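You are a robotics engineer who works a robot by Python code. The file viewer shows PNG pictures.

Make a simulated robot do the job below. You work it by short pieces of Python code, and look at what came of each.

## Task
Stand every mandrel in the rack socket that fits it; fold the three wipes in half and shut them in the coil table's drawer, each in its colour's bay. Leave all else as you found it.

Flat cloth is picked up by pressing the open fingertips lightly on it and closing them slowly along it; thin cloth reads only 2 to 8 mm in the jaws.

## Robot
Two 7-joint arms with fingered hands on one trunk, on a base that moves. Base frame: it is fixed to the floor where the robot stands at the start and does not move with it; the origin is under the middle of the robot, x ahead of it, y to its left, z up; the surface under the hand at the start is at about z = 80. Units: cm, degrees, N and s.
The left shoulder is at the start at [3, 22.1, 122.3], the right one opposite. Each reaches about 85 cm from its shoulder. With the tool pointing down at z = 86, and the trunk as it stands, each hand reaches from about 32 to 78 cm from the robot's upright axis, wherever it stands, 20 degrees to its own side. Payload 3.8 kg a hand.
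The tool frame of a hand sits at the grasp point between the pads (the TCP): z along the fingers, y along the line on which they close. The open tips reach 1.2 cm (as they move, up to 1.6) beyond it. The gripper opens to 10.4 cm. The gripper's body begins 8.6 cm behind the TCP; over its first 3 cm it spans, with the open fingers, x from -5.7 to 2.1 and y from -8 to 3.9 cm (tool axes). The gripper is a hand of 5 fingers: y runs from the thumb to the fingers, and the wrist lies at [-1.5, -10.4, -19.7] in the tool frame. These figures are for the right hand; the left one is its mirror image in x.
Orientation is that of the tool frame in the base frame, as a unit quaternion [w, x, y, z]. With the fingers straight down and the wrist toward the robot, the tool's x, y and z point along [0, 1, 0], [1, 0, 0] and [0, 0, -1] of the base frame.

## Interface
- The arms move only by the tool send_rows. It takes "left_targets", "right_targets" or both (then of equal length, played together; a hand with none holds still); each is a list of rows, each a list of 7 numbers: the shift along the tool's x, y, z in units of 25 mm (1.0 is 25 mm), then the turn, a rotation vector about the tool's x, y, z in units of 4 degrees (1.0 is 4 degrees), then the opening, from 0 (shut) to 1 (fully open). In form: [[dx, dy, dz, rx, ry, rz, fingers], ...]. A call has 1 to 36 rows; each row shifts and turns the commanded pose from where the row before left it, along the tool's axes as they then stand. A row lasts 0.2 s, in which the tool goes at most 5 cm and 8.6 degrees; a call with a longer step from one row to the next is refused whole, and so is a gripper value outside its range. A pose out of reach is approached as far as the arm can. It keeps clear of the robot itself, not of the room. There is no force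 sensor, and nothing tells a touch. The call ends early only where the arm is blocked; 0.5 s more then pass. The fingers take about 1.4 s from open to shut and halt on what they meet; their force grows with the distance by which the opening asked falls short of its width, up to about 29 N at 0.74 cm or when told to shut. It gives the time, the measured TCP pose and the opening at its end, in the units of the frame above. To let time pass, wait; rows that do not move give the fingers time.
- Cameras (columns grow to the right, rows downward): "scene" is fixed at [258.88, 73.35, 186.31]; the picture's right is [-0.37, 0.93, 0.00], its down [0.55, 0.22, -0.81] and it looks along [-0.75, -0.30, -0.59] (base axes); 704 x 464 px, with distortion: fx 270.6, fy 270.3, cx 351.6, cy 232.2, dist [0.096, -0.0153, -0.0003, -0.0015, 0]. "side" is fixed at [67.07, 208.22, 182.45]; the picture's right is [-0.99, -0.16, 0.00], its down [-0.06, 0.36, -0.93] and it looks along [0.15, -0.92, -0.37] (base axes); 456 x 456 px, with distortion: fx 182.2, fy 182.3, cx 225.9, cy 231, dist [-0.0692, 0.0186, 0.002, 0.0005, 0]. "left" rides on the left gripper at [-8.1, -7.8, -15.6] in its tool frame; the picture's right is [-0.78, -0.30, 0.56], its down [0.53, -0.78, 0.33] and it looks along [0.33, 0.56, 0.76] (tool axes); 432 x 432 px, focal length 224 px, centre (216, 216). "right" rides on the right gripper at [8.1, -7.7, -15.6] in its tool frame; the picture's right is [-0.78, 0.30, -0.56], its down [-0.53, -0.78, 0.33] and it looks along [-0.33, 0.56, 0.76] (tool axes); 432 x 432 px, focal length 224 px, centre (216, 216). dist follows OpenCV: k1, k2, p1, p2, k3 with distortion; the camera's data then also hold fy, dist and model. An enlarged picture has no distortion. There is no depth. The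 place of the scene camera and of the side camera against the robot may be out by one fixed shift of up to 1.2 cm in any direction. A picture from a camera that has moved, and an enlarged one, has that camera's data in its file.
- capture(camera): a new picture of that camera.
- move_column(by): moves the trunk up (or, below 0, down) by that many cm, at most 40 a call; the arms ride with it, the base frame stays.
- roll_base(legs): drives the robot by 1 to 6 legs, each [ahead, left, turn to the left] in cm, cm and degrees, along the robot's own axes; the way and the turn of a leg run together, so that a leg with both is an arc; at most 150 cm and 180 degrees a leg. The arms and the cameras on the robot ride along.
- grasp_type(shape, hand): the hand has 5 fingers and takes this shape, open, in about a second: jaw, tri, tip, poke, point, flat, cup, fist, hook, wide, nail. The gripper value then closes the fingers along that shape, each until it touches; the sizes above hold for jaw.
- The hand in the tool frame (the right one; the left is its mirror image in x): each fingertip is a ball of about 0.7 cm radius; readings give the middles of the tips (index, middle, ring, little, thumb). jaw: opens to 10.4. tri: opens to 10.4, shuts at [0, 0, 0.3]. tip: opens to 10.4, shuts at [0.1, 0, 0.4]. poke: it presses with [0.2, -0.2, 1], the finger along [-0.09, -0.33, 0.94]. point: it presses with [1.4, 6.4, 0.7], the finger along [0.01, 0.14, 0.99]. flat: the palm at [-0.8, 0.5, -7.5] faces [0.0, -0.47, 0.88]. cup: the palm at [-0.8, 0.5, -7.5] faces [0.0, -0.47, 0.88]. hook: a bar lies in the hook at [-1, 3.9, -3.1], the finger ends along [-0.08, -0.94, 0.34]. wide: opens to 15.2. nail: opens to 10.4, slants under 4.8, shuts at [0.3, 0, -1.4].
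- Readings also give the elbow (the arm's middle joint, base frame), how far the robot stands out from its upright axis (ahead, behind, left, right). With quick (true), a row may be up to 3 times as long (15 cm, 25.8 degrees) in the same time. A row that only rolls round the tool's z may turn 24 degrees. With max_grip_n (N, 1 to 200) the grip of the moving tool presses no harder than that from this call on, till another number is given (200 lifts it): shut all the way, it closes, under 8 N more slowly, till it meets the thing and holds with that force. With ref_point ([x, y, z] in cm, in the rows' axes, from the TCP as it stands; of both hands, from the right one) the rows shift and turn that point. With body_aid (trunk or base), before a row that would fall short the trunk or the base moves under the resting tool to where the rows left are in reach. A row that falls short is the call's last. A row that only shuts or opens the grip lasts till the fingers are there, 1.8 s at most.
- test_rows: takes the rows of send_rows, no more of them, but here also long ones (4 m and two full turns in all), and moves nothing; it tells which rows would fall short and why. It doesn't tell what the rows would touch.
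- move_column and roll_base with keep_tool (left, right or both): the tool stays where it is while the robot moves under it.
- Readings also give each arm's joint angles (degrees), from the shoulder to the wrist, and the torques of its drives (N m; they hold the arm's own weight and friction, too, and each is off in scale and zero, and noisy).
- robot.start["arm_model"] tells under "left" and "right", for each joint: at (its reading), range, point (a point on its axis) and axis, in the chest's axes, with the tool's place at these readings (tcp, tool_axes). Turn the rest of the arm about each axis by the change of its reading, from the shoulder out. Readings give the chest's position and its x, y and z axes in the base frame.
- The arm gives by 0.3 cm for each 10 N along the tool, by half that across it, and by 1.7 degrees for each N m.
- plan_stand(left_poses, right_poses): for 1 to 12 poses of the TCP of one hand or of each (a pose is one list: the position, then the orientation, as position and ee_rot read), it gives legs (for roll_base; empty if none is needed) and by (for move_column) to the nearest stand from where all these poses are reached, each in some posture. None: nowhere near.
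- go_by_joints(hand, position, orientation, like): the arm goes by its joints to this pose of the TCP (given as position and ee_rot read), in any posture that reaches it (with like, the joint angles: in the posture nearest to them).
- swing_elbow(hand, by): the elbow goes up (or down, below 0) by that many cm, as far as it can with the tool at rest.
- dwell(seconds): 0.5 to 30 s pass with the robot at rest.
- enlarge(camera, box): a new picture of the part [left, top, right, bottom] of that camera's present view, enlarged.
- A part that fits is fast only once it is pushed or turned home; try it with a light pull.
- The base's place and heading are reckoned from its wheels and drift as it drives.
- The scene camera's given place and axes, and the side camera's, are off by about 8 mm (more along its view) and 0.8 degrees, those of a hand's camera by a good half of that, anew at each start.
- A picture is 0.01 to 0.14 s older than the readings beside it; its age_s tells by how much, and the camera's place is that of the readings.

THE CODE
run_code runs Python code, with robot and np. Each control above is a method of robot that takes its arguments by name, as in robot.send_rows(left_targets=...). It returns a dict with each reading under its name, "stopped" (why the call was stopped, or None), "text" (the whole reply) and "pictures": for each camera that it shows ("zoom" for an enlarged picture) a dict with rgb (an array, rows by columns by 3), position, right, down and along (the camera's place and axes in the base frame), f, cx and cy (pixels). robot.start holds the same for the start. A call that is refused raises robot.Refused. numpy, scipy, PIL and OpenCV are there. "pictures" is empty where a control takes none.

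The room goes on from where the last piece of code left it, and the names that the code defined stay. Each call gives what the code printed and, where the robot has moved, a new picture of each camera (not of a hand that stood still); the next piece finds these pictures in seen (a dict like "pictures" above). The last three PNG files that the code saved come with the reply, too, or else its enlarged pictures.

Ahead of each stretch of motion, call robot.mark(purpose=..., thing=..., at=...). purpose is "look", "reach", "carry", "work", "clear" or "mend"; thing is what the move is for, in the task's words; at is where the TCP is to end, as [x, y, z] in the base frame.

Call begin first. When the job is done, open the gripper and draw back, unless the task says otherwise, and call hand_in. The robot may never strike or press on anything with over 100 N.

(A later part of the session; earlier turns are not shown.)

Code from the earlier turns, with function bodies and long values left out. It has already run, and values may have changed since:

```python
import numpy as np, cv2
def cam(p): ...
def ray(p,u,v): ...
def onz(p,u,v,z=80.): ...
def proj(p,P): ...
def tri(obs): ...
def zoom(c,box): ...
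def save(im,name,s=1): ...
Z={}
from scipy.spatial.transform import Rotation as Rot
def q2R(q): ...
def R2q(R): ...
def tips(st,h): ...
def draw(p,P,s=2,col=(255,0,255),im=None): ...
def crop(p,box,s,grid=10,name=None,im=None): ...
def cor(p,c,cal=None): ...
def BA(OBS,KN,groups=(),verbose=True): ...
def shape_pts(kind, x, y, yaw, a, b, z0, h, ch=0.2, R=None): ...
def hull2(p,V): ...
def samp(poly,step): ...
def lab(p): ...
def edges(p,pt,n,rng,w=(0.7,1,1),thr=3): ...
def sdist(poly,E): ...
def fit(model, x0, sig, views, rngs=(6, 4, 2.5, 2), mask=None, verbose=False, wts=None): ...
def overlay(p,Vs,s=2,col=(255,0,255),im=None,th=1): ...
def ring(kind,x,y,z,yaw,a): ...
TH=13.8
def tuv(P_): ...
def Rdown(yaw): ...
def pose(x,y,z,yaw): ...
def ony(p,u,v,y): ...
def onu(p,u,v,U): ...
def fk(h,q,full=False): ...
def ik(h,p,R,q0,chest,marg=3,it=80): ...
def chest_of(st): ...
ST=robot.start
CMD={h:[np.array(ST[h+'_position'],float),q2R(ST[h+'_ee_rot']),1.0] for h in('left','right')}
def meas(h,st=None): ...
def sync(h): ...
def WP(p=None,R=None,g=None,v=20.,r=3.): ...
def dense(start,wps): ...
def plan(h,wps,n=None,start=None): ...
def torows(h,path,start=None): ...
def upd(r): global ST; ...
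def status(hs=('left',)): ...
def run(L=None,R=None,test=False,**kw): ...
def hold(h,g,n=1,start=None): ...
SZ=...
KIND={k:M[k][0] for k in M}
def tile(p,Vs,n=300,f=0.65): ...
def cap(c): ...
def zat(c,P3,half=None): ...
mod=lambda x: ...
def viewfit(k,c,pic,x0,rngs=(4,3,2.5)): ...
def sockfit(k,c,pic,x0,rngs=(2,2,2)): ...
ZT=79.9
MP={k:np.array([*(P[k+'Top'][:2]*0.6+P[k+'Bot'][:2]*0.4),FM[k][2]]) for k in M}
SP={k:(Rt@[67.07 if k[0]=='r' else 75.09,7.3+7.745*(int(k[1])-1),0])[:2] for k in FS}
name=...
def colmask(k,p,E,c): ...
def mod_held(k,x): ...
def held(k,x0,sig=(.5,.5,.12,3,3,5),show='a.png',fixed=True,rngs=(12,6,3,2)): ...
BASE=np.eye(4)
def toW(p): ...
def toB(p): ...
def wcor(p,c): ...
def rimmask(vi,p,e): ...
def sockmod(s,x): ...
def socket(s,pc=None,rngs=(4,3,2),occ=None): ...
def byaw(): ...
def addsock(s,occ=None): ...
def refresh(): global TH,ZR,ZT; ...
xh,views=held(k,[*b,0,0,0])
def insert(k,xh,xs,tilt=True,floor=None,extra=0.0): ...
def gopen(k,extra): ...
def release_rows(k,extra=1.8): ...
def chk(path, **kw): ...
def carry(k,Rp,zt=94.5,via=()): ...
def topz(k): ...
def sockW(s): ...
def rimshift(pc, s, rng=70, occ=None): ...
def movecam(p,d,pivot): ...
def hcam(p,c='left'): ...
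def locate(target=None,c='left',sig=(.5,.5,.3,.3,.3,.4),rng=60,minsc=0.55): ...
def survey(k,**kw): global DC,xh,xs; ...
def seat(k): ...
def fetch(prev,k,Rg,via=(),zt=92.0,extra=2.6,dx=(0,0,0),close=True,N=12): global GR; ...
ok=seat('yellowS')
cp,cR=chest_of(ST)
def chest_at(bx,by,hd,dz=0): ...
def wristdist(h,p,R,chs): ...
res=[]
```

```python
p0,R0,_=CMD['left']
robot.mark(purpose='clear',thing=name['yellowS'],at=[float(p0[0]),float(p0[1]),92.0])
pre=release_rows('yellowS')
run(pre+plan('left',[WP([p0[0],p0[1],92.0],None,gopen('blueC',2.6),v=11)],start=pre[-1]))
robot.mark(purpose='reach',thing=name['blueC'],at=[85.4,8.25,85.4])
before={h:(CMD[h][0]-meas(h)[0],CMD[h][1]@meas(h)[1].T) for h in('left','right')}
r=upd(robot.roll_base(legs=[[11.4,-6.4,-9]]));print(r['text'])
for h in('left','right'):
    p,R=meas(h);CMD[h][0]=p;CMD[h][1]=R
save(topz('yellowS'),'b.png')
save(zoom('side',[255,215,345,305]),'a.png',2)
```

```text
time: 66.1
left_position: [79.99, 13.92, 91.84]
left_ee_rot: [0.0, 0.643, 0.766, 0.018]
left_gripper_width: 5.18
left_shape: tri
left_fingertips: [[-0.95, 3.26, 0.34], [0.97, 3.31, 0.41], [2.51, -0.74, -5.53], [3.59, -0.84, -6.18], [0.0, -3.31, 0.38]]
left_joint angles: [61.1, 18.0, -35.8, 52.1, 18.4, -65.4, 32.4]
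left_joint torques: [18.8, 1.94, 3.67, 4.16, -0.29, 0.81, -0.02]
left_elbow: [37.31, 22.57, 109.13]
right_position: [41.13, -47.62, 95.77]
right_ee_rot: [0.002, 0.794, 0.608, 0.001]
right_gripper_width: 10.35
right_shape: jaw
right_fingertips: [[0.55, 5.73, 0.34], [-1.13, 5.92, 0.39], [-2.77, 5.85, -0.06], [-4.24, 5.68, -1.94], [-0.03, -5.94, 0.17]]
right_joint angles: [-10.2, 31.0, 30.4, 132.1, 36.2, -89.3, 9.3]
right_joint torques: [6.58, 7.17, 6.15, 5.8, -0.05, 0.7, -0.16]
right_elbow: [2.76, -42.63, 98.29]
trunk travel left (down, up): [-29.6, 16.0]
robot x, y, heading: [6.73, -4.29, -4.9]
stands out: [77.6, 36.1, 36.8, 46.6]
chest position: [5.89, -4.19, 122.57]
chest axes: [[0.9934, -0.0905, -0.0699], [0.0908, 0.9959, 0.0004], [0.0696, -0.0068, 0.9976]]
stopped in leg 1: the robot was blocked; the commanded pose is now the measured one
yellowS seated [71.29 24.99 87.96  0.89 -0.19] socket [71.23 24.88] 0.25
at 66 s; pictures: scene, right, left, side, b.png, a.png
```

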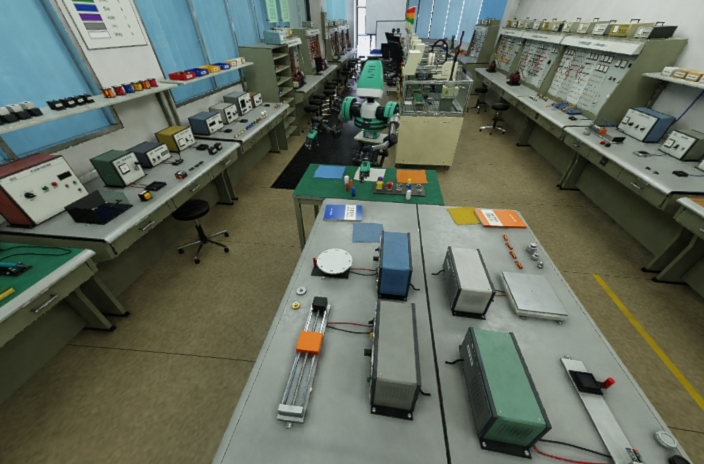

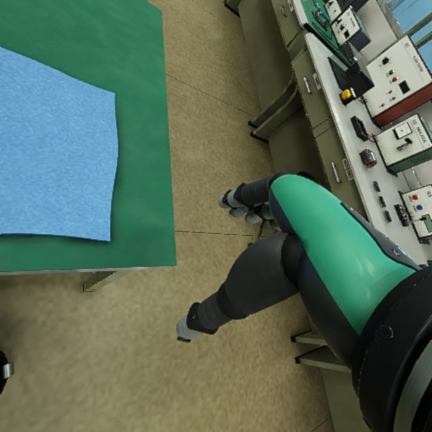

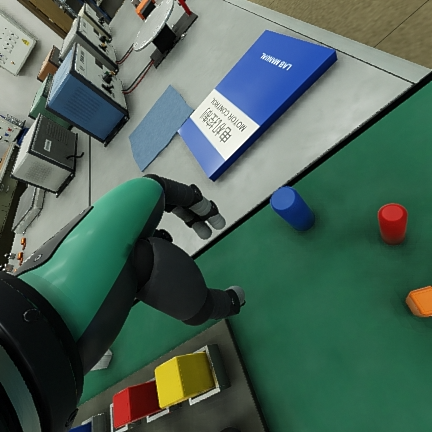

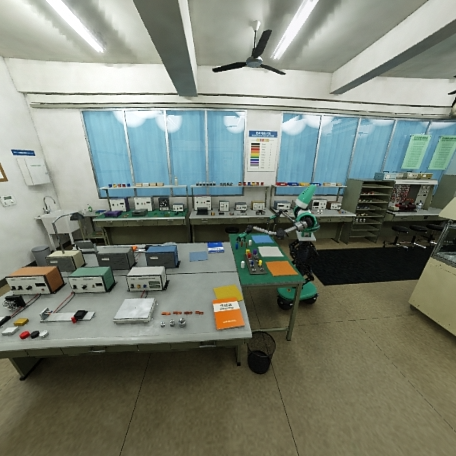

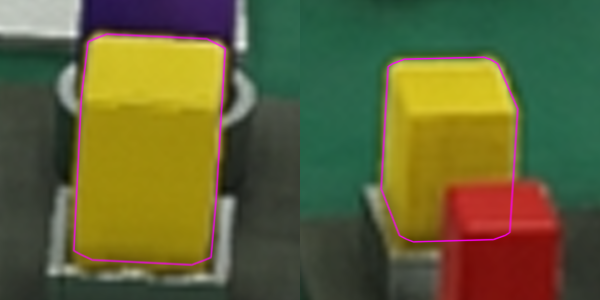

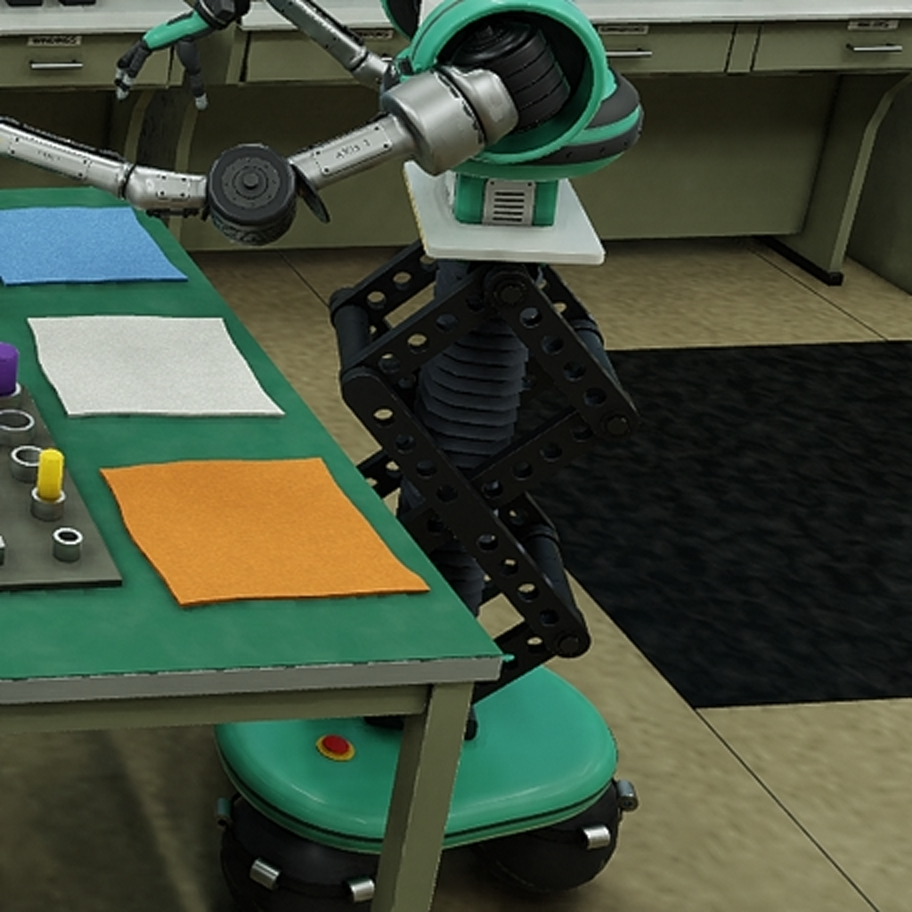

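```python
def locate_free(keys,c='left',rngs=(40,20,8,3)):
    # planar correction of BASE from standing mandrels
    out=[];T=[]
    for k in keys:
        ctr=np.r_[MP[k][:2],ZT+3.5];full=hcam(cap(c),c)
        V=shape_pts(KIND[k],*MP[k],SZ[k],SZ[k],ZT,7,.3)
        hw=max(36,np.ptp(hull2(full,V),axis=0).max()*0.5+22)
        pc=hcam(zat(c,toB(ctr),hw),c)
        mod=lambda x:[shape_pts(KIND[k],x[0],x[1],x[2],SZ[k],SZ[k],x[3],7,0.3)]
        x,rs,E=fit(mod,[*MP[k],ZT],[2,2,5,.1],[pc],rngs=rngs);print(k,x,'seen minus known',x[:2]-MP[k][:2],round(rs,2));out.append(x);T.append(tile(pc,mod(x),350))
    save(np.hstack(T),'a.png');return np.array(out)
o=locate_free(['blueC','redC'])
save(Z['R3'],'b.png',2)
save(zoom('side',[235,265,325,355]),'c.png',2)
```

```text
blueC [85.55  8.45  0.   79.82] seen minus known [0.15 0.22] 0.21
redC [80.25  1.22  1.12 79.81] seen minus known [0.13 0.19] 0.16
at 66 s; pictures: a.png, b.png, c.png
```

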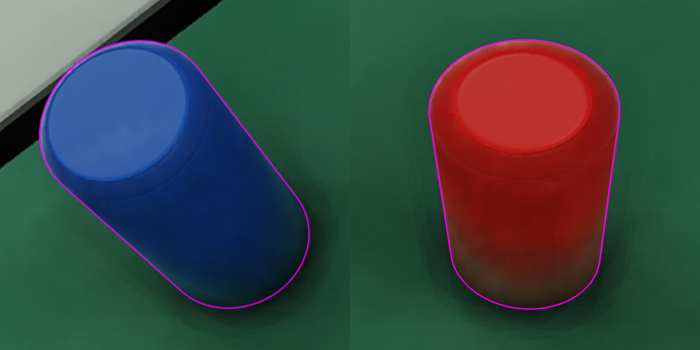

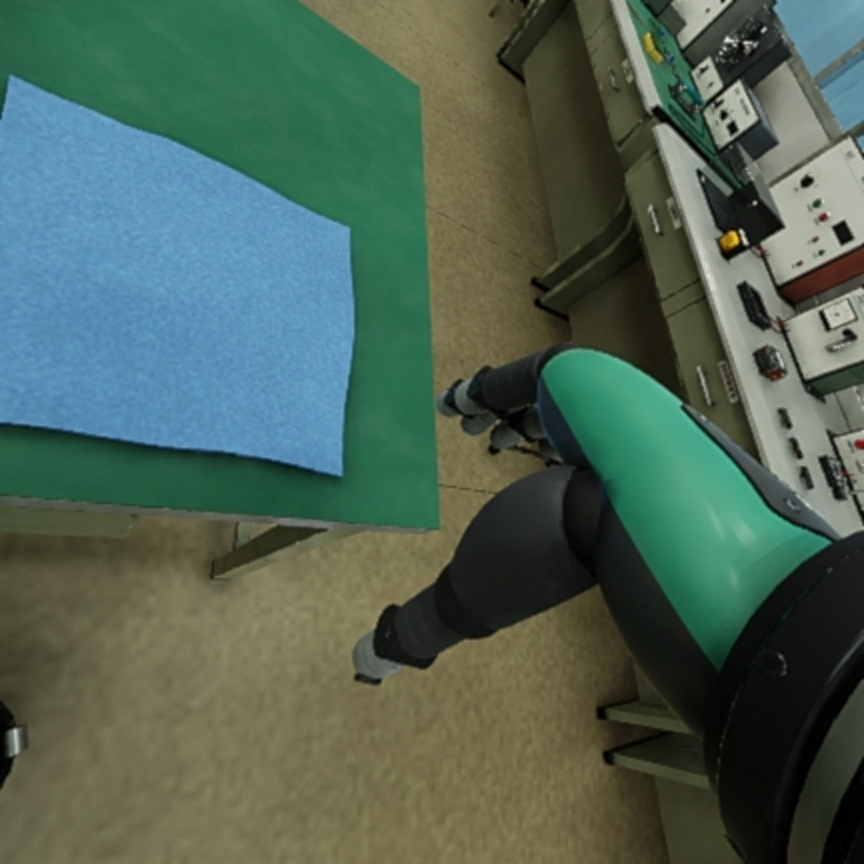

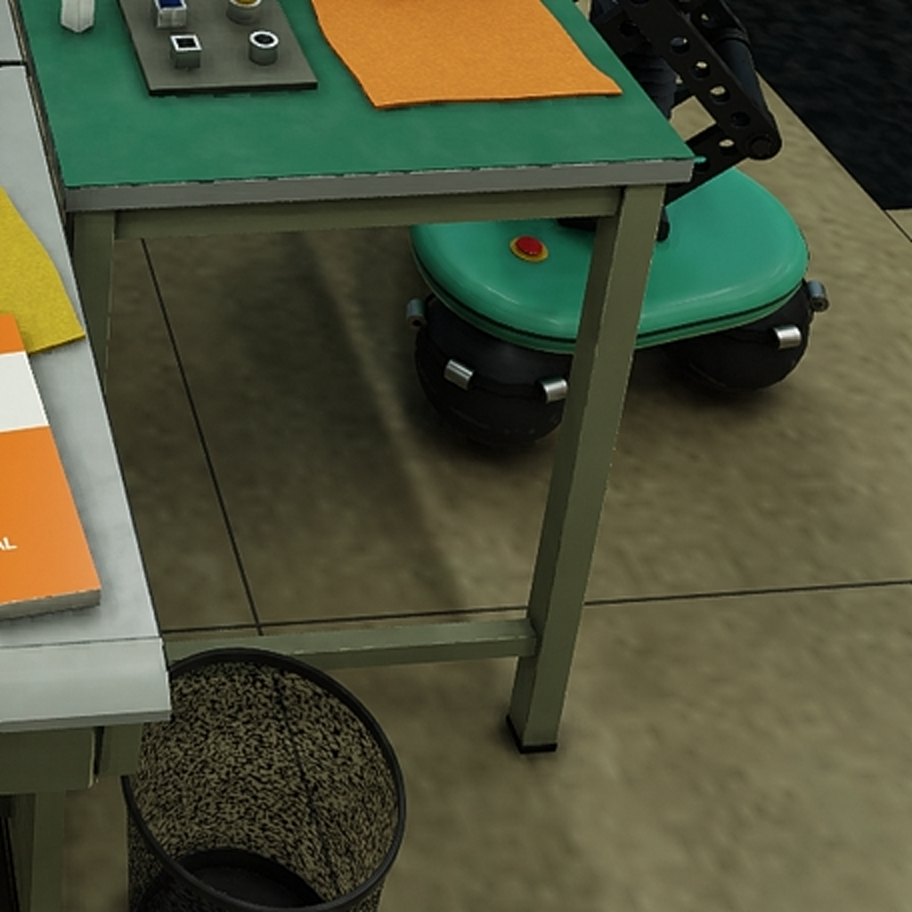

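```python
BASE[:3,3]=[-0.12,-0.18,0]
Rt=Rot.from_euler('z',TH,degrees=True).as_matrix()
R3c=cor(Z['R3'],'right')
for U in(30.3,31,32): print(U,'drawer end',onu(R3c,131/2,535/2,U),onu(R3c,135/2,519/2,U))
print('leg foot',tuv(onz(R3c,212/2,578/2,0)),tuv(onz(R3c,212/2,562/2,0)))
def Rg_(yaw,pitch=0,roll=0):
    # pitch>0: fingers point further ahead; roll>0 (left hand): little-finger side goes down
    return Rdown(yaw)@Rot.from_euler('x',-pitch,degrees=True).as_matrix()@Rot.from_euler('y',-roll,degrees=True).as_matrix()
print(Rg_(0,10,0)[:,2],Rg_(0,0,10)[:,0])
chs=chest_of(ST)
for k,hd in [('blueC',-7),('redC',-13),('whiteS',52.5),('orangeS',3),('whiteC',-20)]:
    print(k,[(pt,rl,dh,round(wristdist('left',[*MP[k][:2],85.4],Rg_(hd+dh,pt,rl),chs),1)) for pt,rl,dh in [(0,0,0),(8,0,0),(15,0,0),(20,0,0),(0,15,0),(0,20,0),(0,20,35),(0,35,48),(8,15,30)]])
for s in['s3','s5','r5']: print(s,round(wristdist('left',[*SP[s],86.3],Rg_(13.5),chs),1),round(wristdist('left',[*SP[s],86.3],Rg_(13.5,0,15),chs),1))
print(ST['left_position'],wristdist('left',*meas('left'),chs),ST['left_joint angles'])
```

```text
30.3 drawer end [ 30.3  -38.06  67.21] [ 30.3  -37.96  74.49]
31 drawer end [ 31.   -38.15  62.56] [ 31.   -38.04  70.61]
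32 drawer end [ 32.   -38.27  55.92] [ 32.   -38.15  65.06]
leg foot [ 32.17 -55.74   0.  ] [ 35.53 -55.28   0.  ]
[ 0.17  0.   -0.98] [ 0.    0.98 -0.17]
blueC [(0, 0, 0, np.float64(66.0)), (8, 0, 0, np.float64(63.9)), (15, 0, 0, np.float64(62.5)), (20, 0, 0, np.float64(61.7)), (0, 15, 0, np.float64(66.6)), (0, 20, 0, np.float64(66.9)), (0, 20, 35, np.float64(63.8)), (0, 35, 48, np.float64(61.8)), (8, 15, 30, np.float64(62.9))]
redC [(0, 0, 0, np.float64(62.2)), (8, 0, 0, np.float64(60.2)), (15, 0, 0, np.float64(58.8)), (20, 0, 0, np.float64(58.0)), (0, 15, 0, np.float64(62.8)), (0, 20, 0, np.float64(63.2)), (0, 20, 35, np.float64(60.1)), (0, 35, 48, np.float64(58.1)), (8, 15, 30, np.float64(59.2))]
whiteS [(0, 0, 0, np.float64(63.1)), (8, 0, 0, np.float64(61.4)), (15, 0, 0, np.float64(60.3)), (20, 0, 0, np.float64(59.7)), (0, 15, 0, np.float64(61.2)), (0, 20, 0, np.float64(60.8)), (0, 20, 35, np.float64(61.7)), (0, 35, 48, np.float64(60.2)), (8, 15, 30, np.float64(61.8))]
orangeS [(0, 0, 0, np.float64(56.3)), (8, 0, 0, np.float64(54.5)), (15, 0, 0, np.float64(53.3)), (20, 0, 0, np.float64(52.6)), (0, 15, 0, np.float64(55.3)), (0, 20, 0, np.float64(55.2)), (0, 20, 35, np.float64(54.6)), (0, 35, 48, np.float64(53.0)), (8, 15, 30, np.float64(54.4))]
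whiteC [(0, 0, 0, np.float64(54.0)), (8, 0, 0, np.float64(52.1)), (15, 0, 0, np.float64(50.8)), (20, 0, 0, np.float64(50.1)), (0, 15, 0, np.float64(54.7)), (0, 20, 0, np.float64(55.1)), (0, 20, 35, np.float64(51.9)), (0, 35, 48, np.float64(50.2)), (8, 15, 30, np.float64(51.2))]
s3 52.7 54.3
s5 57.8 60.5
r5 51.1 54.2
[79.99, 13.92, 91.84] 58.40339673155734 [61.1, 18.0, -35.8, 52.1, 18.4, -65.4, 32.4]
at 66 s; pictures: none, as the robot has not moved
```

```python
Rb=Rg_(-7,20)
off=-Rb[:,2]*0.35;off[2]=0   # tips lie 0.35 beyond the TCP
if fetch(None,'blueC',Rb,zt=91.5,dx=off+[0,0,-0.45]) and ST['left_gripper_width']>1.5:
    save(zat('left',toB([*MP['blueC'][:2],84]),60),'c.png')
    if carry('blueC',Rg_(15,20),zt=95):
        survey('blueC')
```

```text
left p [85.42  8.43 84.89] err [ 0.02  0.01 -0.06] rot err [ 0.1   0.08 -0.07] w 2.42 q [62.2, 8.1, -37.9, 25.4, 22.9, -22.0, 15.8]
t 69.8 stopped None base [6.76, -4.27, -4.9] chest [5.82, -4.13, 122.45]
[[-0.9, 1.79, 0.41], [0.94, 1.57, 0.43], [2.44, -0.64, -5.96], [3.6, -0.79, -6.5], [-0.08, -2.22, 0.23]]
left p [59.7  38.53 89.14] err [-0.14  0.3   0.06] rot err [ 0.04 -0.03 -0.22] w 2.37 q [-18.1, 60.0, 9.2, 109.6, 16.4, -41.8, 53.3]
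t 73.7 stopped None base [6.76, -4.27, -4.9] chest [5.82, -4.11, 122.48]
[[-0.9, 1.79, 0.41], [0.94, 1.57, 0.43], [2.53, -0.49, -6.62], [3.74, -0.62, -7.06], [-0.08, -2.22, 0.23]]
cam shift [ 0.15  0.05 -0.13 -0.09 -0.34 -0.07] {'r2': 0.5, 'r3': 0.8, 'r5': 0.4, 's3': 0.4}
pred [59.84 38.42 84.1   0.    0.   21.11] 
hand [60.22 38.46 84.09  1.23 -4.15 20.56] 
all  [60.21 38.44 84.12  1.35 -4.25 18.94] res 0.25 [106, 59, 57]
foot minus socket [0.38 0.39] height over rim 1.0850080464725664
at 74 s; pictures: scene, left, side, c.png, a.png
```

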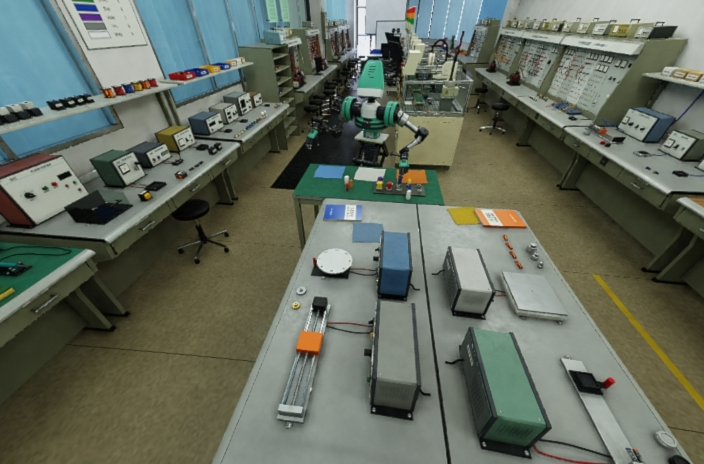

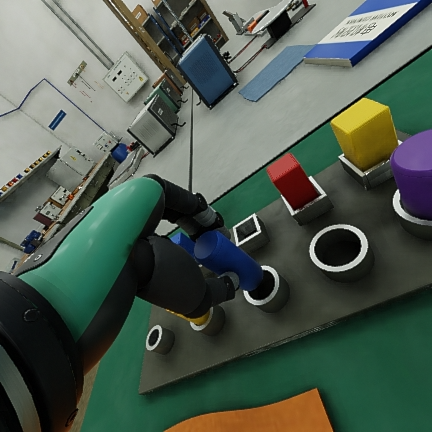

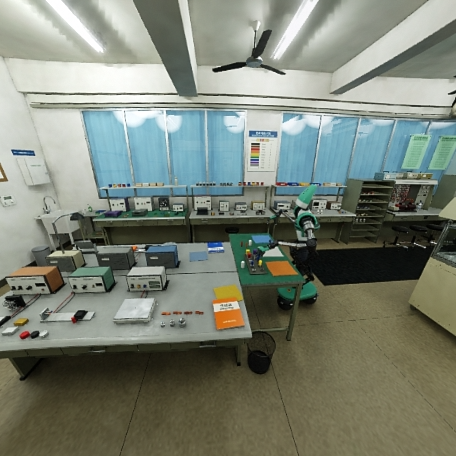

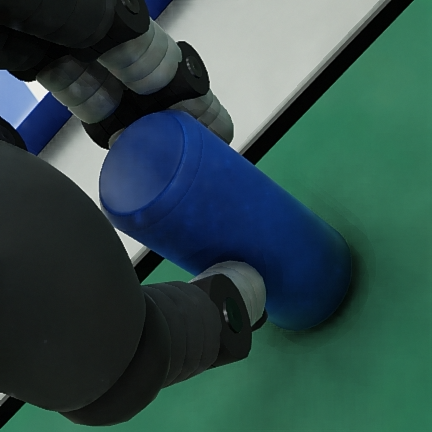

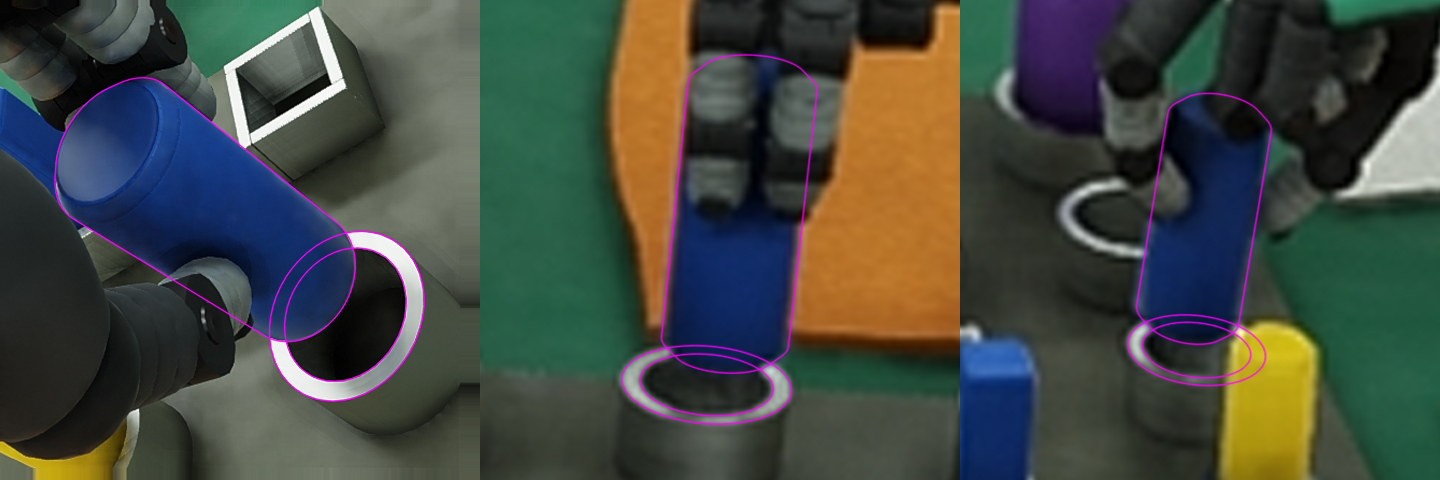

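```python
if seat('blueC'):
    Rb=Rg_(52.5,10);off=-Rb[:,2]*0.35;off[2]=0
    if fetch('blueC','whiteS',Rb,zt=92.3,dx=off+[-0.05,0,-0.2]) and ST['left_gripper_width']>1.5:
        if carry('whiteS',Rg_(13.5,10),zt=95):
            survey('whiteS');save(topz('blueC'),'b.png')
```

```text
left p [59.74 38.44 86.  ] err [-0.01  0.33  0.06] rot err [ 0.15  0.01 -0.17] w 2.31 q [-13.1, 61.5, 2.3, 105.1, 19.8, -41.8, 52.5]
t 75.5 stopped None base [6.76, -4.28, -4.9] chest [5.84, -4.08, 122.47]
foot if rigid [59.85 38.37 81.09] target [59.8  38.18] 81.02780830389902
left p [75.03 49.15 85.2 ] err [-0.21  0.29  0.  ] rot err [ 0.02 -0.11 -0.21] w 2.04 q [55.9, 34.1, -24.5, 32.6, 2.1, -50.8, 56.8]
t 81.8 stopped None base [6.77, -4.27, -4.9] chest [5.79, -4.21, 122.56]
[[-0.85, 1.46, 0.36], [0.85, 1.64, 0.31], [2.51, -0.74, -5.71], [3.64, -0.8, -6.47], [0.09, -1.96, 0.31]]
left p [67.65 40.72 89.47] err [0.   0.24 0.08] rot err [ 0.24 -0.18 -0.19] w 1.96 q [19.3, 57.0, -12.2, 85.0, 37.4, -49.1, 28.1]
t 85.0 stopped None base [6.76, -4.27, -4.9] chest [5.78, -4.21, 122.55]
[[-0.92, 1.63, 0.35], [0.85, 1.64, 0.31], [2.45, -0.42, -6.57], [3.78, -0.52, -7.1], [0.09, -1.96, 0.31]]
cam shift [ 0.06  0.02  0.01 -0.07 -0.06 -0.04] {'r2': 0.4, 's3': 1.1, 's5': 0.5}
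pred [67.68 40.21 84.12  0.    0.   13.56] 
hand [67.6  40.53 84.38  0.66 -0.97 11.44] 
all  [67.68 40.61 84.16 -0.3  -0.04 11.24] res 0.4 [96, 38, 46]
foot minus socket [0.07 0.68] height over rim 1.1207725645163578
blueC seated [60.04 38.37 87.96 -0.01  0.03] socket [59.95 38.24] 0.22
at 85 s; pictures: scene, left, side, c.png, a.png, b.png
```

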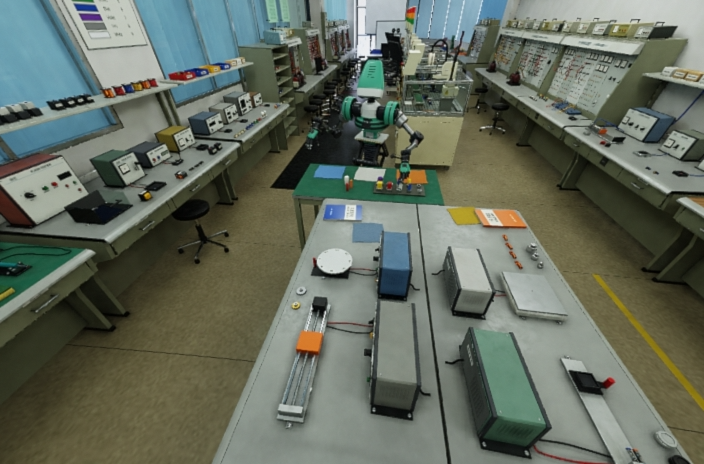

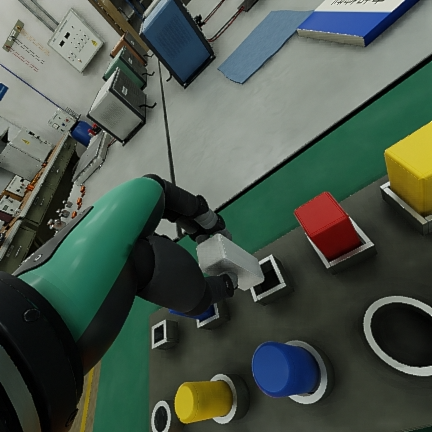

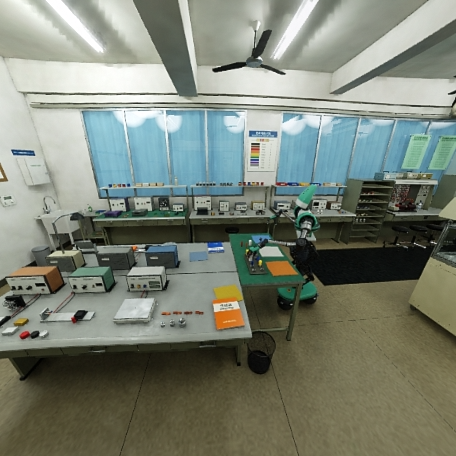

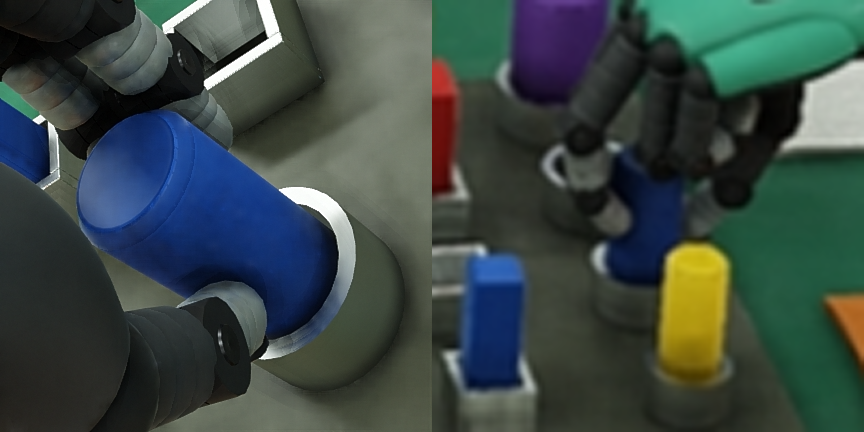

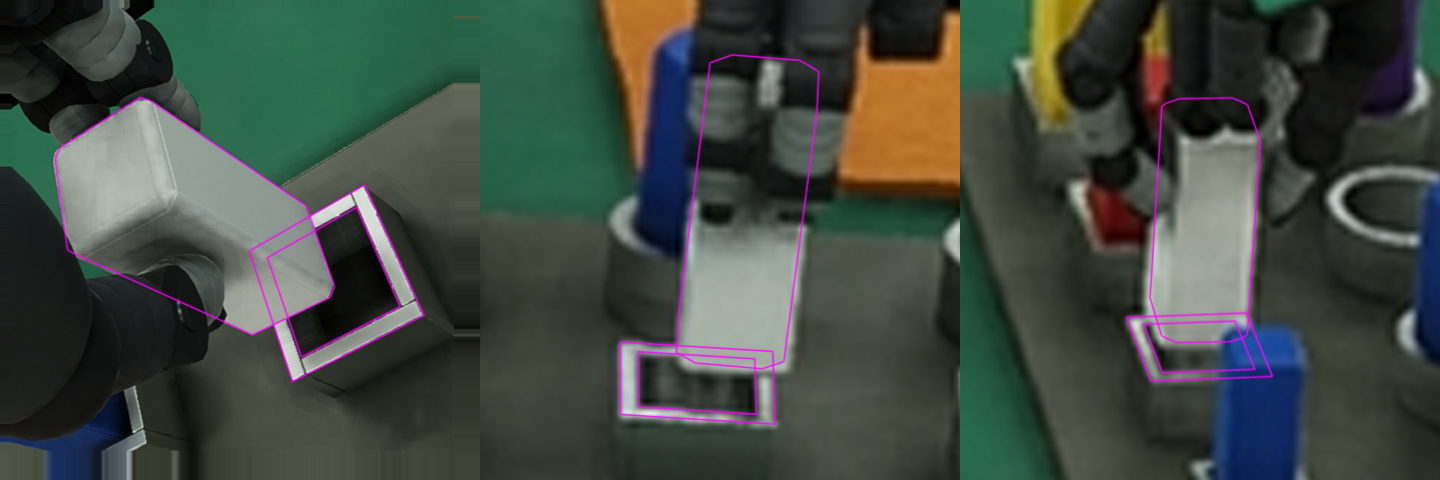

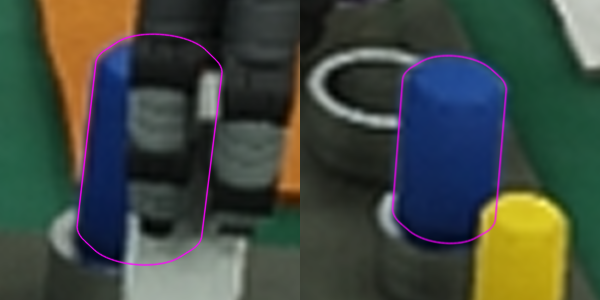

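```python
CMD['left'][0]=CMD['left'][0]+[-0.08,0.27,0.04]   # my copy of the commanded pose was off since the base stopped
xh[:3]+=[0.04,0.05,-0.08]
if seat('whiteS'):
    if fetch('whiteS','whiteC',Rg_(-25),zt=92.3,extra=2.4) and ST['left_gripper_width']>2:
        if carry('whiteC',Rg_(13.5),zt=95):
            survey('whiteC');save(topz('whiteS'),'b.png')
```

```text
left p [67.53 39.89 86.42] err [ 0.03 -0.08  0.13] rot err [-0.16 -0.19 -0.29] w 1.96 q [18.2, 53.5, -13.3, 83.9, 31.0, -47.9, 32.8]
t 86.5 stopped None base [6.76, -4.27, -4.9] chest [5.78, -4.2, 122.54]
foot if rigid [67.65 39.98 81.02] target [67.66 40.09] 80.88765507660933
left p [69.81 -3.69 85.52] err [ 0.08 -0.06  0.12] rot err [ 0.12 -0.19  0.09] w 2.74 q [49.1, 15.0, -44.4, 69.9, 29.8, -61.0, 15.4]
t 93.7 stopped None base [6.76, -4.27, -4.9] chest [5.86, -4.11, 122.6]
[[-0.89, 1.88, 0.37], [0.85, 1.99, 0.4], [2.52, -0.69, -5.88], [3.68, -0.83, -6.63], [0.07, -2.47, 0.3]]
left p [61.98 30.55 89.62] err [ 0.12 -0.19 -0.09] rot err [-0.02  0.16 -0.1 ] w 2.5 q [16.9, 55.2, -13.6, 102.5, 34.7, -69.2, 39.4]
t 97.3 stopped None base [6.76, -4.28, -4.9] chest [5.85, -4.08, 122.61]
[[-0.89, 1.93, 0.51], [0.85, 1.99, 0.4], [2.39, -0.35, -6.58], [3.66, -0.53, -7.06], [0.11, -2.39, 0.27]]
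cam shift [ 0.08  0.07  0.07 -0.14 -0.11 -0.12] {'r2': 0.4, 'r5': 0.5}
pred [61.82 30.41 83.95  0.    0.   27.21] 
hand [61.81 30.82 84.1   1.85  0.41 21.38] 
all  [61.81 30.83 84.08  1.81  0.46 20.61] res 0.14 [86, 47, 55]
foot minus socket [0.17 0.3 ] height over rim 1.041184491017603
whiteS seated [67.69 39.95 87.93 -1.27 -0.28] socket [67.72 40.11] 0.29
at 97 s; pictures: scene, left, side, c.png, a.png, b.png
```

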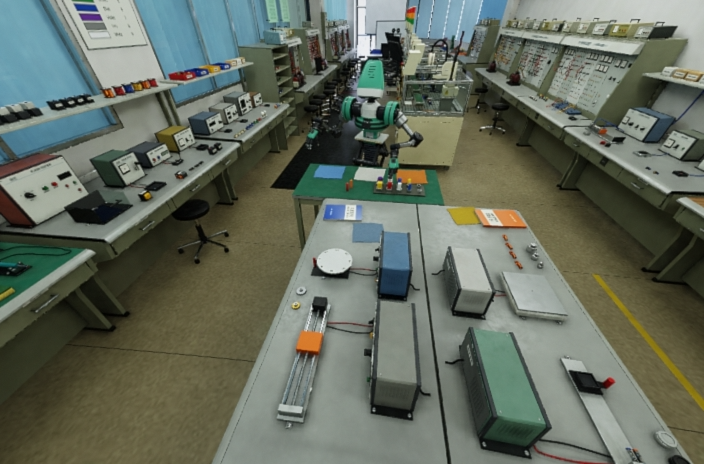

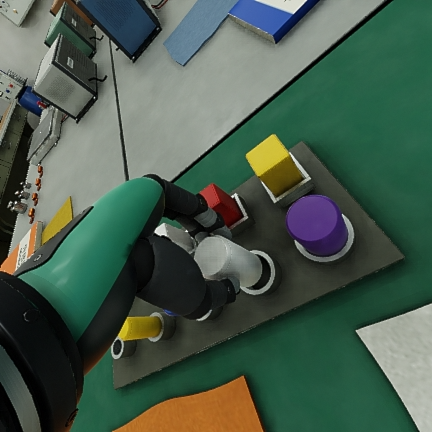

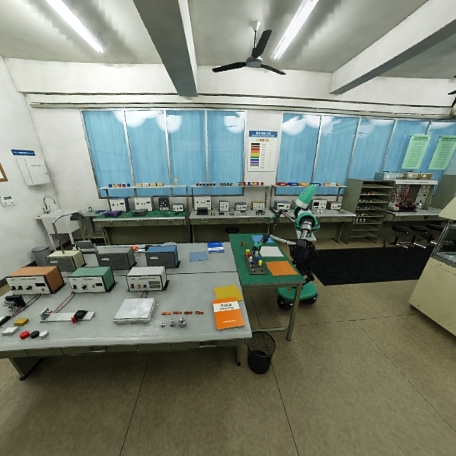

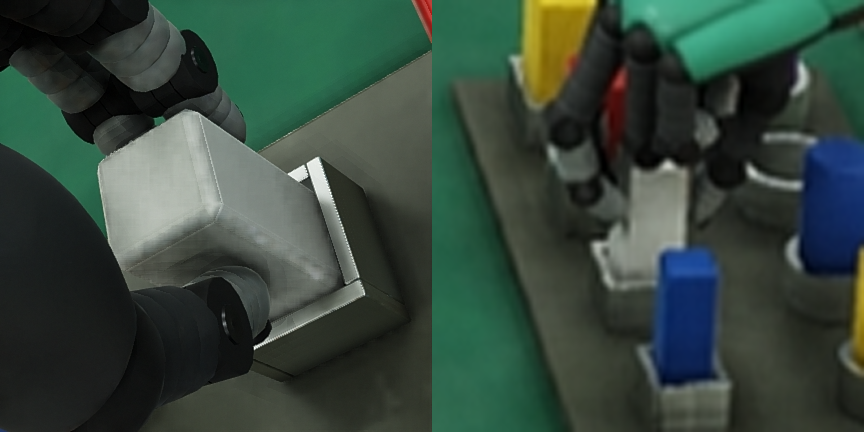

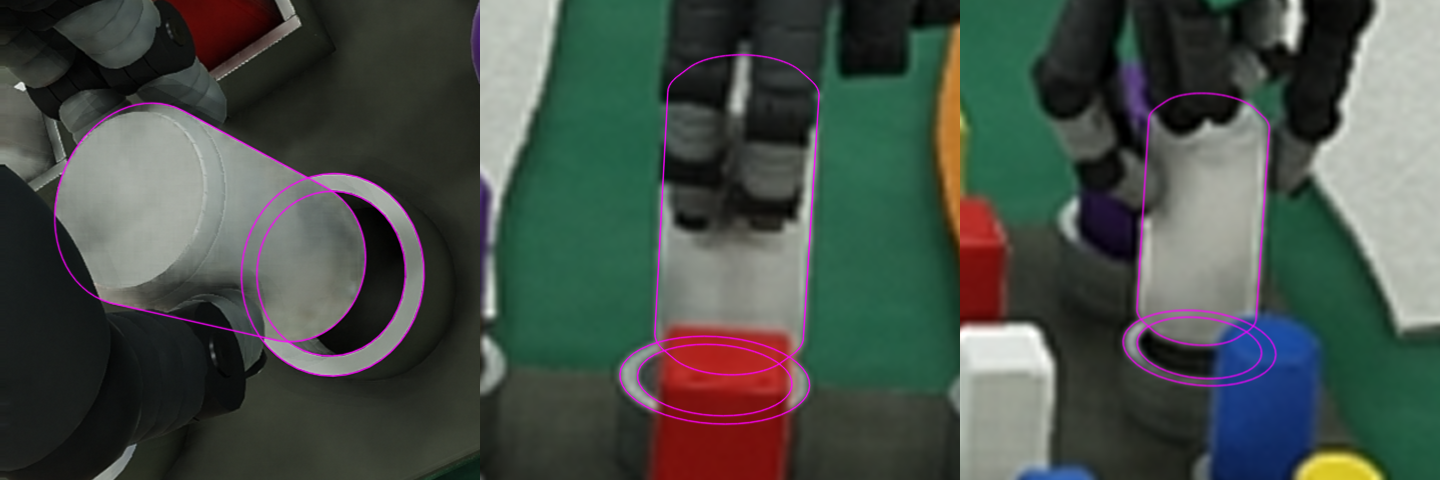

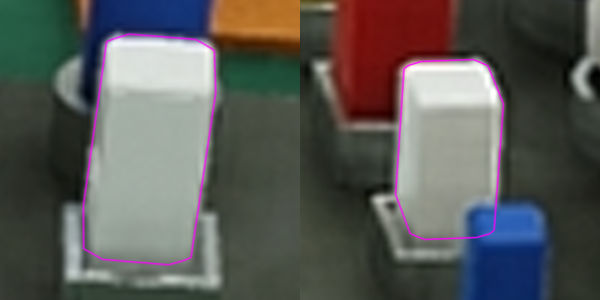

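```python
if seat('whiteC'):
    Rb=Rg_(13.5,10);off=-Rb[:,2]*0.35;off[2]=0
    if fetch('whiteC','redC',Rb,zt=92.3,extra=2.4,dx=off+[0.03,0.05,-0.2]) and ST['left_gripper_width']>0.5:
        if carry('redC',Rg_(20,10),zt=95.5):
            survey('redC');save(topz('whiteC'),'b.png')
```

```text
left p [61.83 30.32 86.59] err [ 0.13 -0.2   0.14] rot err [ 0.08 -0.07 -0.01] w 2.5 q [13.9, 53.6, -13.7, 100.3, 33.3, -64.0, 39.9]
t 98.6 stopped None base [6.76, -4.27, -4.9] chest [5.85, -4.09, 122.61]
foot if rigid [61.77 30.54 80.97] target [61.68 30.64] 80.82900990007818
left p [80.26  1.09 85.38] err [ 0.05 -0.16  0.18] rot err [-0.02  0.03 -0.21] w 0.64 q [60.8, 0.2, -42.1, 35.6, -2.9, -52.8, 55.8]
t 105.6 stopped None base [6.76, -4.28, -4.9] chest [5.85, -4.12, 122.61]
[[-0.92, 1.02, 0.49], [0.87, 1.17, 0.4], [2.57, -0.64, -5.92], [3.6, -0.81, -6.5], [0.13, -1.44, 0.27]]
left p [56.43 53.08 89.53] err [ 0.07 -0.09 -0.04] rot err [-0.11  0.11 -0.32] w 0.62 q [-21.7, 59.9, 27.3, 92.1, 49.1, -44.2, 19.4]
t 110.5 stopped None base [6.76, -4.27, -4.9] chest [5.86, -4.14, 122.43]
[[-1.02, 0.85, 0.46], [0.92, 1.19, 0.35], [2.47, -0.36, -6.58], [3.67, -0.53, -7.09], [0.01, -1.19, 0.33]]
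cam shift [0.13 0.06 0.08 0.05 0.18 0.11] {'r5': 0.4, 's5': 0.4}
pred [56.4  53.07 84.    0.    0.    6.85] 
hand [56.87 53.37 84.13  1.72 -2.34  6.64] 
all  [56.87 53.36 84.15  1.78 -2.39  7.06] res 0.21 [96, 49, 50]
foot minus socket [0.67 0.25] height over rim 1.114332427237457
whiteC seated [61.83 30.63 87.91  0.16 -0.31] socket [61.76 30.71] 0.14
at 111 s; pictures: scene, left, side, c.png, a.png, b.png
```

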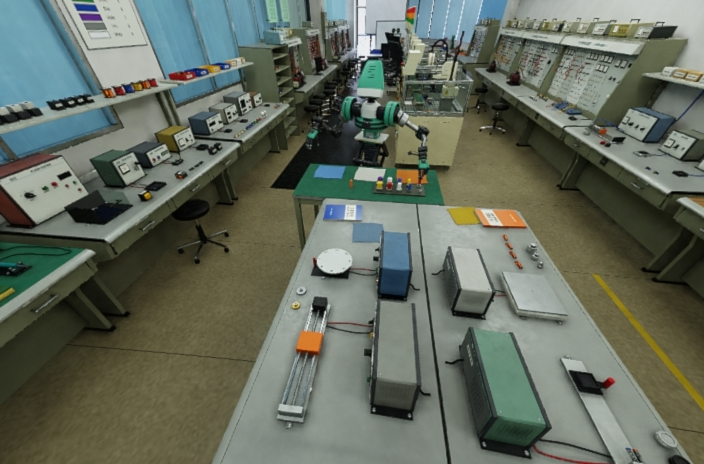

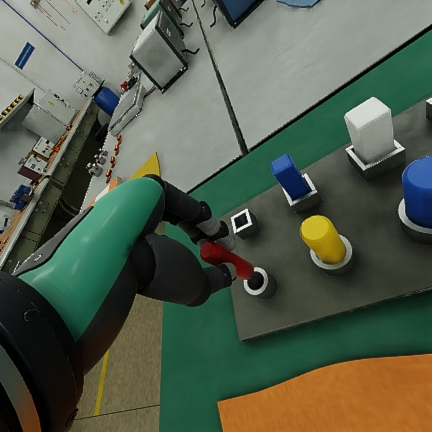

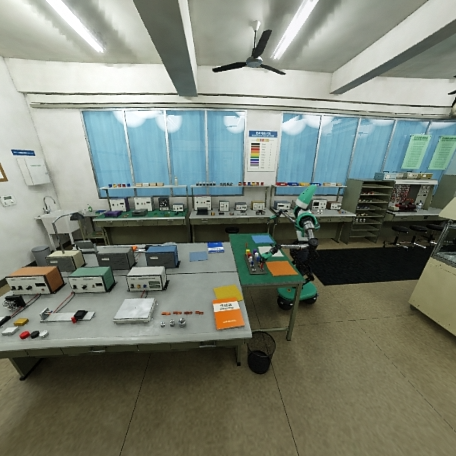

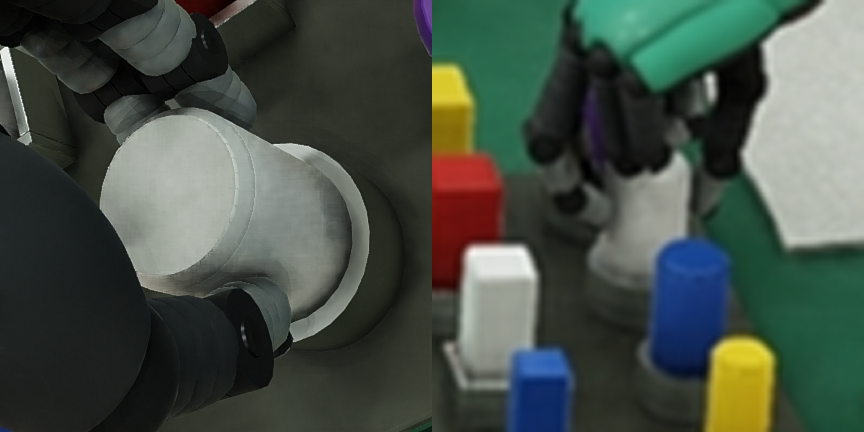

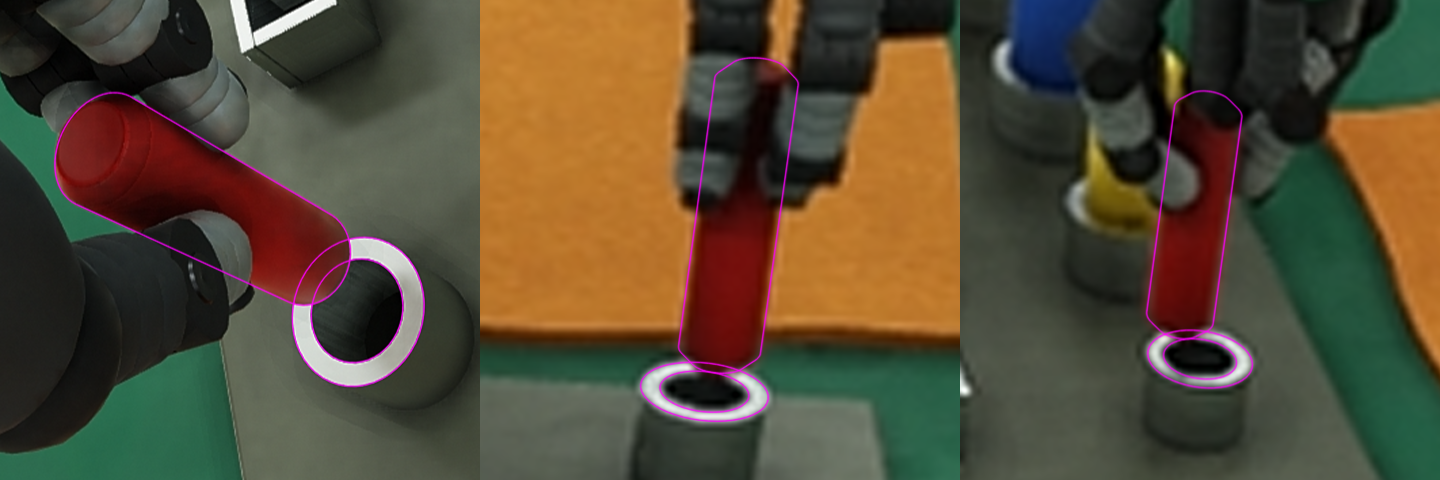

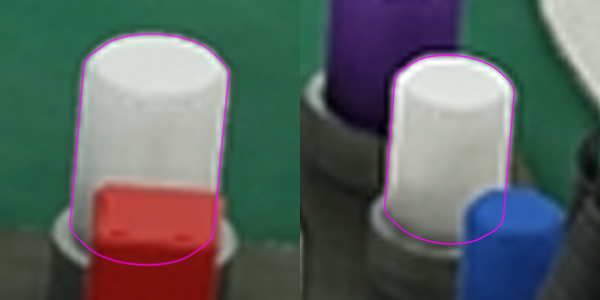

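```python
if seat('redC'):
    p0,R0,_=CMD['left']
    robot.mark(purpose='clear',thing=name['redC'],at=[float(p0[0]),float(p0[1]),93.0])
    pre=release_rows('redC',2.2)
    run(pre+plan('left',[WP([p0[0],p0[1],93.2],None,None,v=11,r=3),WP([63,33,93.2],Rg_(12,5),0.6,v=21)],start=pre[-1]))
    robot.mark(purpose='reach',thing=name['orangeS'],at=[74.0,2.2,85.4])
    r=upd(robot.grasp_type(shape='tip',hand='left'));CMD['left'][2]=1.0;status();print(ST['left_fingertips'])
    save(topz('redC'),'b.png')
```

```text
left p [56.09 52.93 86.26] err [ 0.14 -0.11 -0.04] rot err [ 0.11 -0.1  -0.16] w 0.62 q [-18.7, 59.9, 21.8, 87.9, 50.5, -42.5, 18.4]
t 112.1 stopped None base [6.76, -4.27, -4.9] chest [5.85, -4.15, 122.44]
foot if rigid [56.31 53.18 80.78] target [56.19 53.23] 80.82012629418789
left p [62.96 32.88 93.08] err [-0.04 -0.12 -0.12] rot err [-0.24 -0.32 -0.16] w 9.55 q [15.0, 61.7, -11.3, 104.1, 37.7, -63.1, 39.5]
t 117.5 stopped None base [6.76, -4.27, -4.9] chest [5.83, -4.2, 122.6]
[[0.1, 5.62, 0.34], [0.87, -0.43, -4.52], [2.52, -0.73, -5.64], [3.62, -0.93, -6.19], [-0.09, -5.85, 0.17]]
redC seated [56.46 53.33 87.86  0.35 -0.19] socket [56.32 53.29] 0.2
at 118 s; pictures: scene, left, side, c.png, b.png
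```

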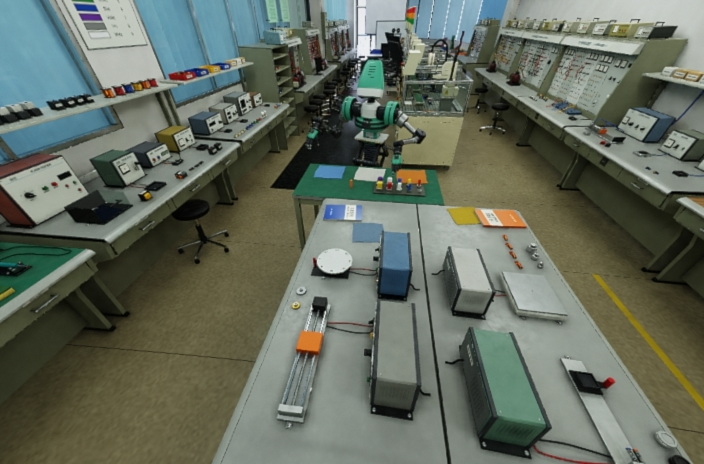

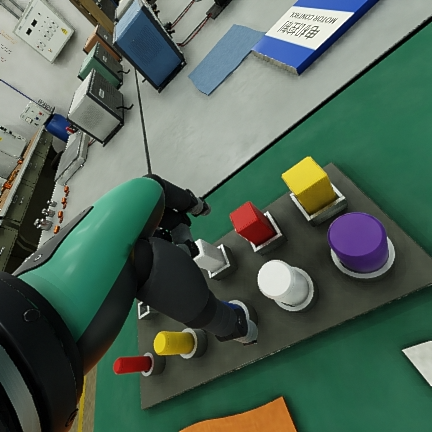

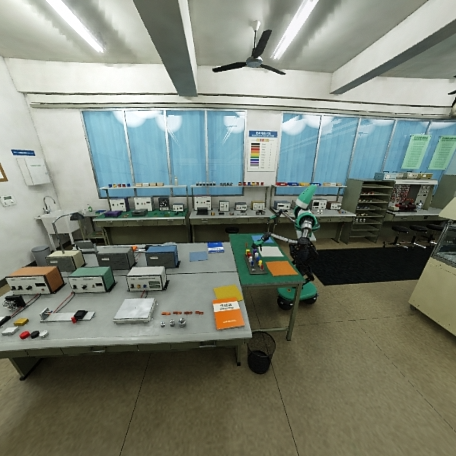

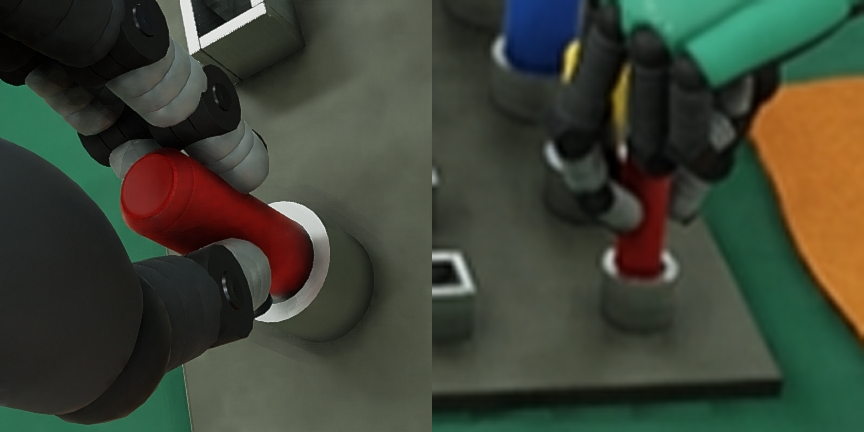

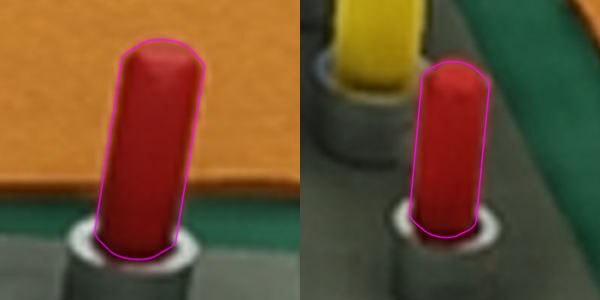

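```python
p,R=meas('left');pw=toW(p)
T=[]
for c in('side','scene'):
    z=cor(zat(c,pw),c)
    V=shape_pts('box',0,0,0,1.5,1.5,-1.45,7,.3)@R.T+pw
    im=overlay(z,[V],5)
    for zz in range(-6,2,1):
        u,v=proj(z,pw+R@[0.9,0,zz])[0];cv2.circle(im,(int(u*5),int(v*5)),2,(255,255,0),-1)
    u,v=proj(z,pw+R@[0,0,-2])[0];T.append(cv2.getRectSubPix(im,(600,600),(float(u*5),float(v*5))))
save(np.hstack(T),'a.png')
```

```text
at 120 s; pictures: a.png
```

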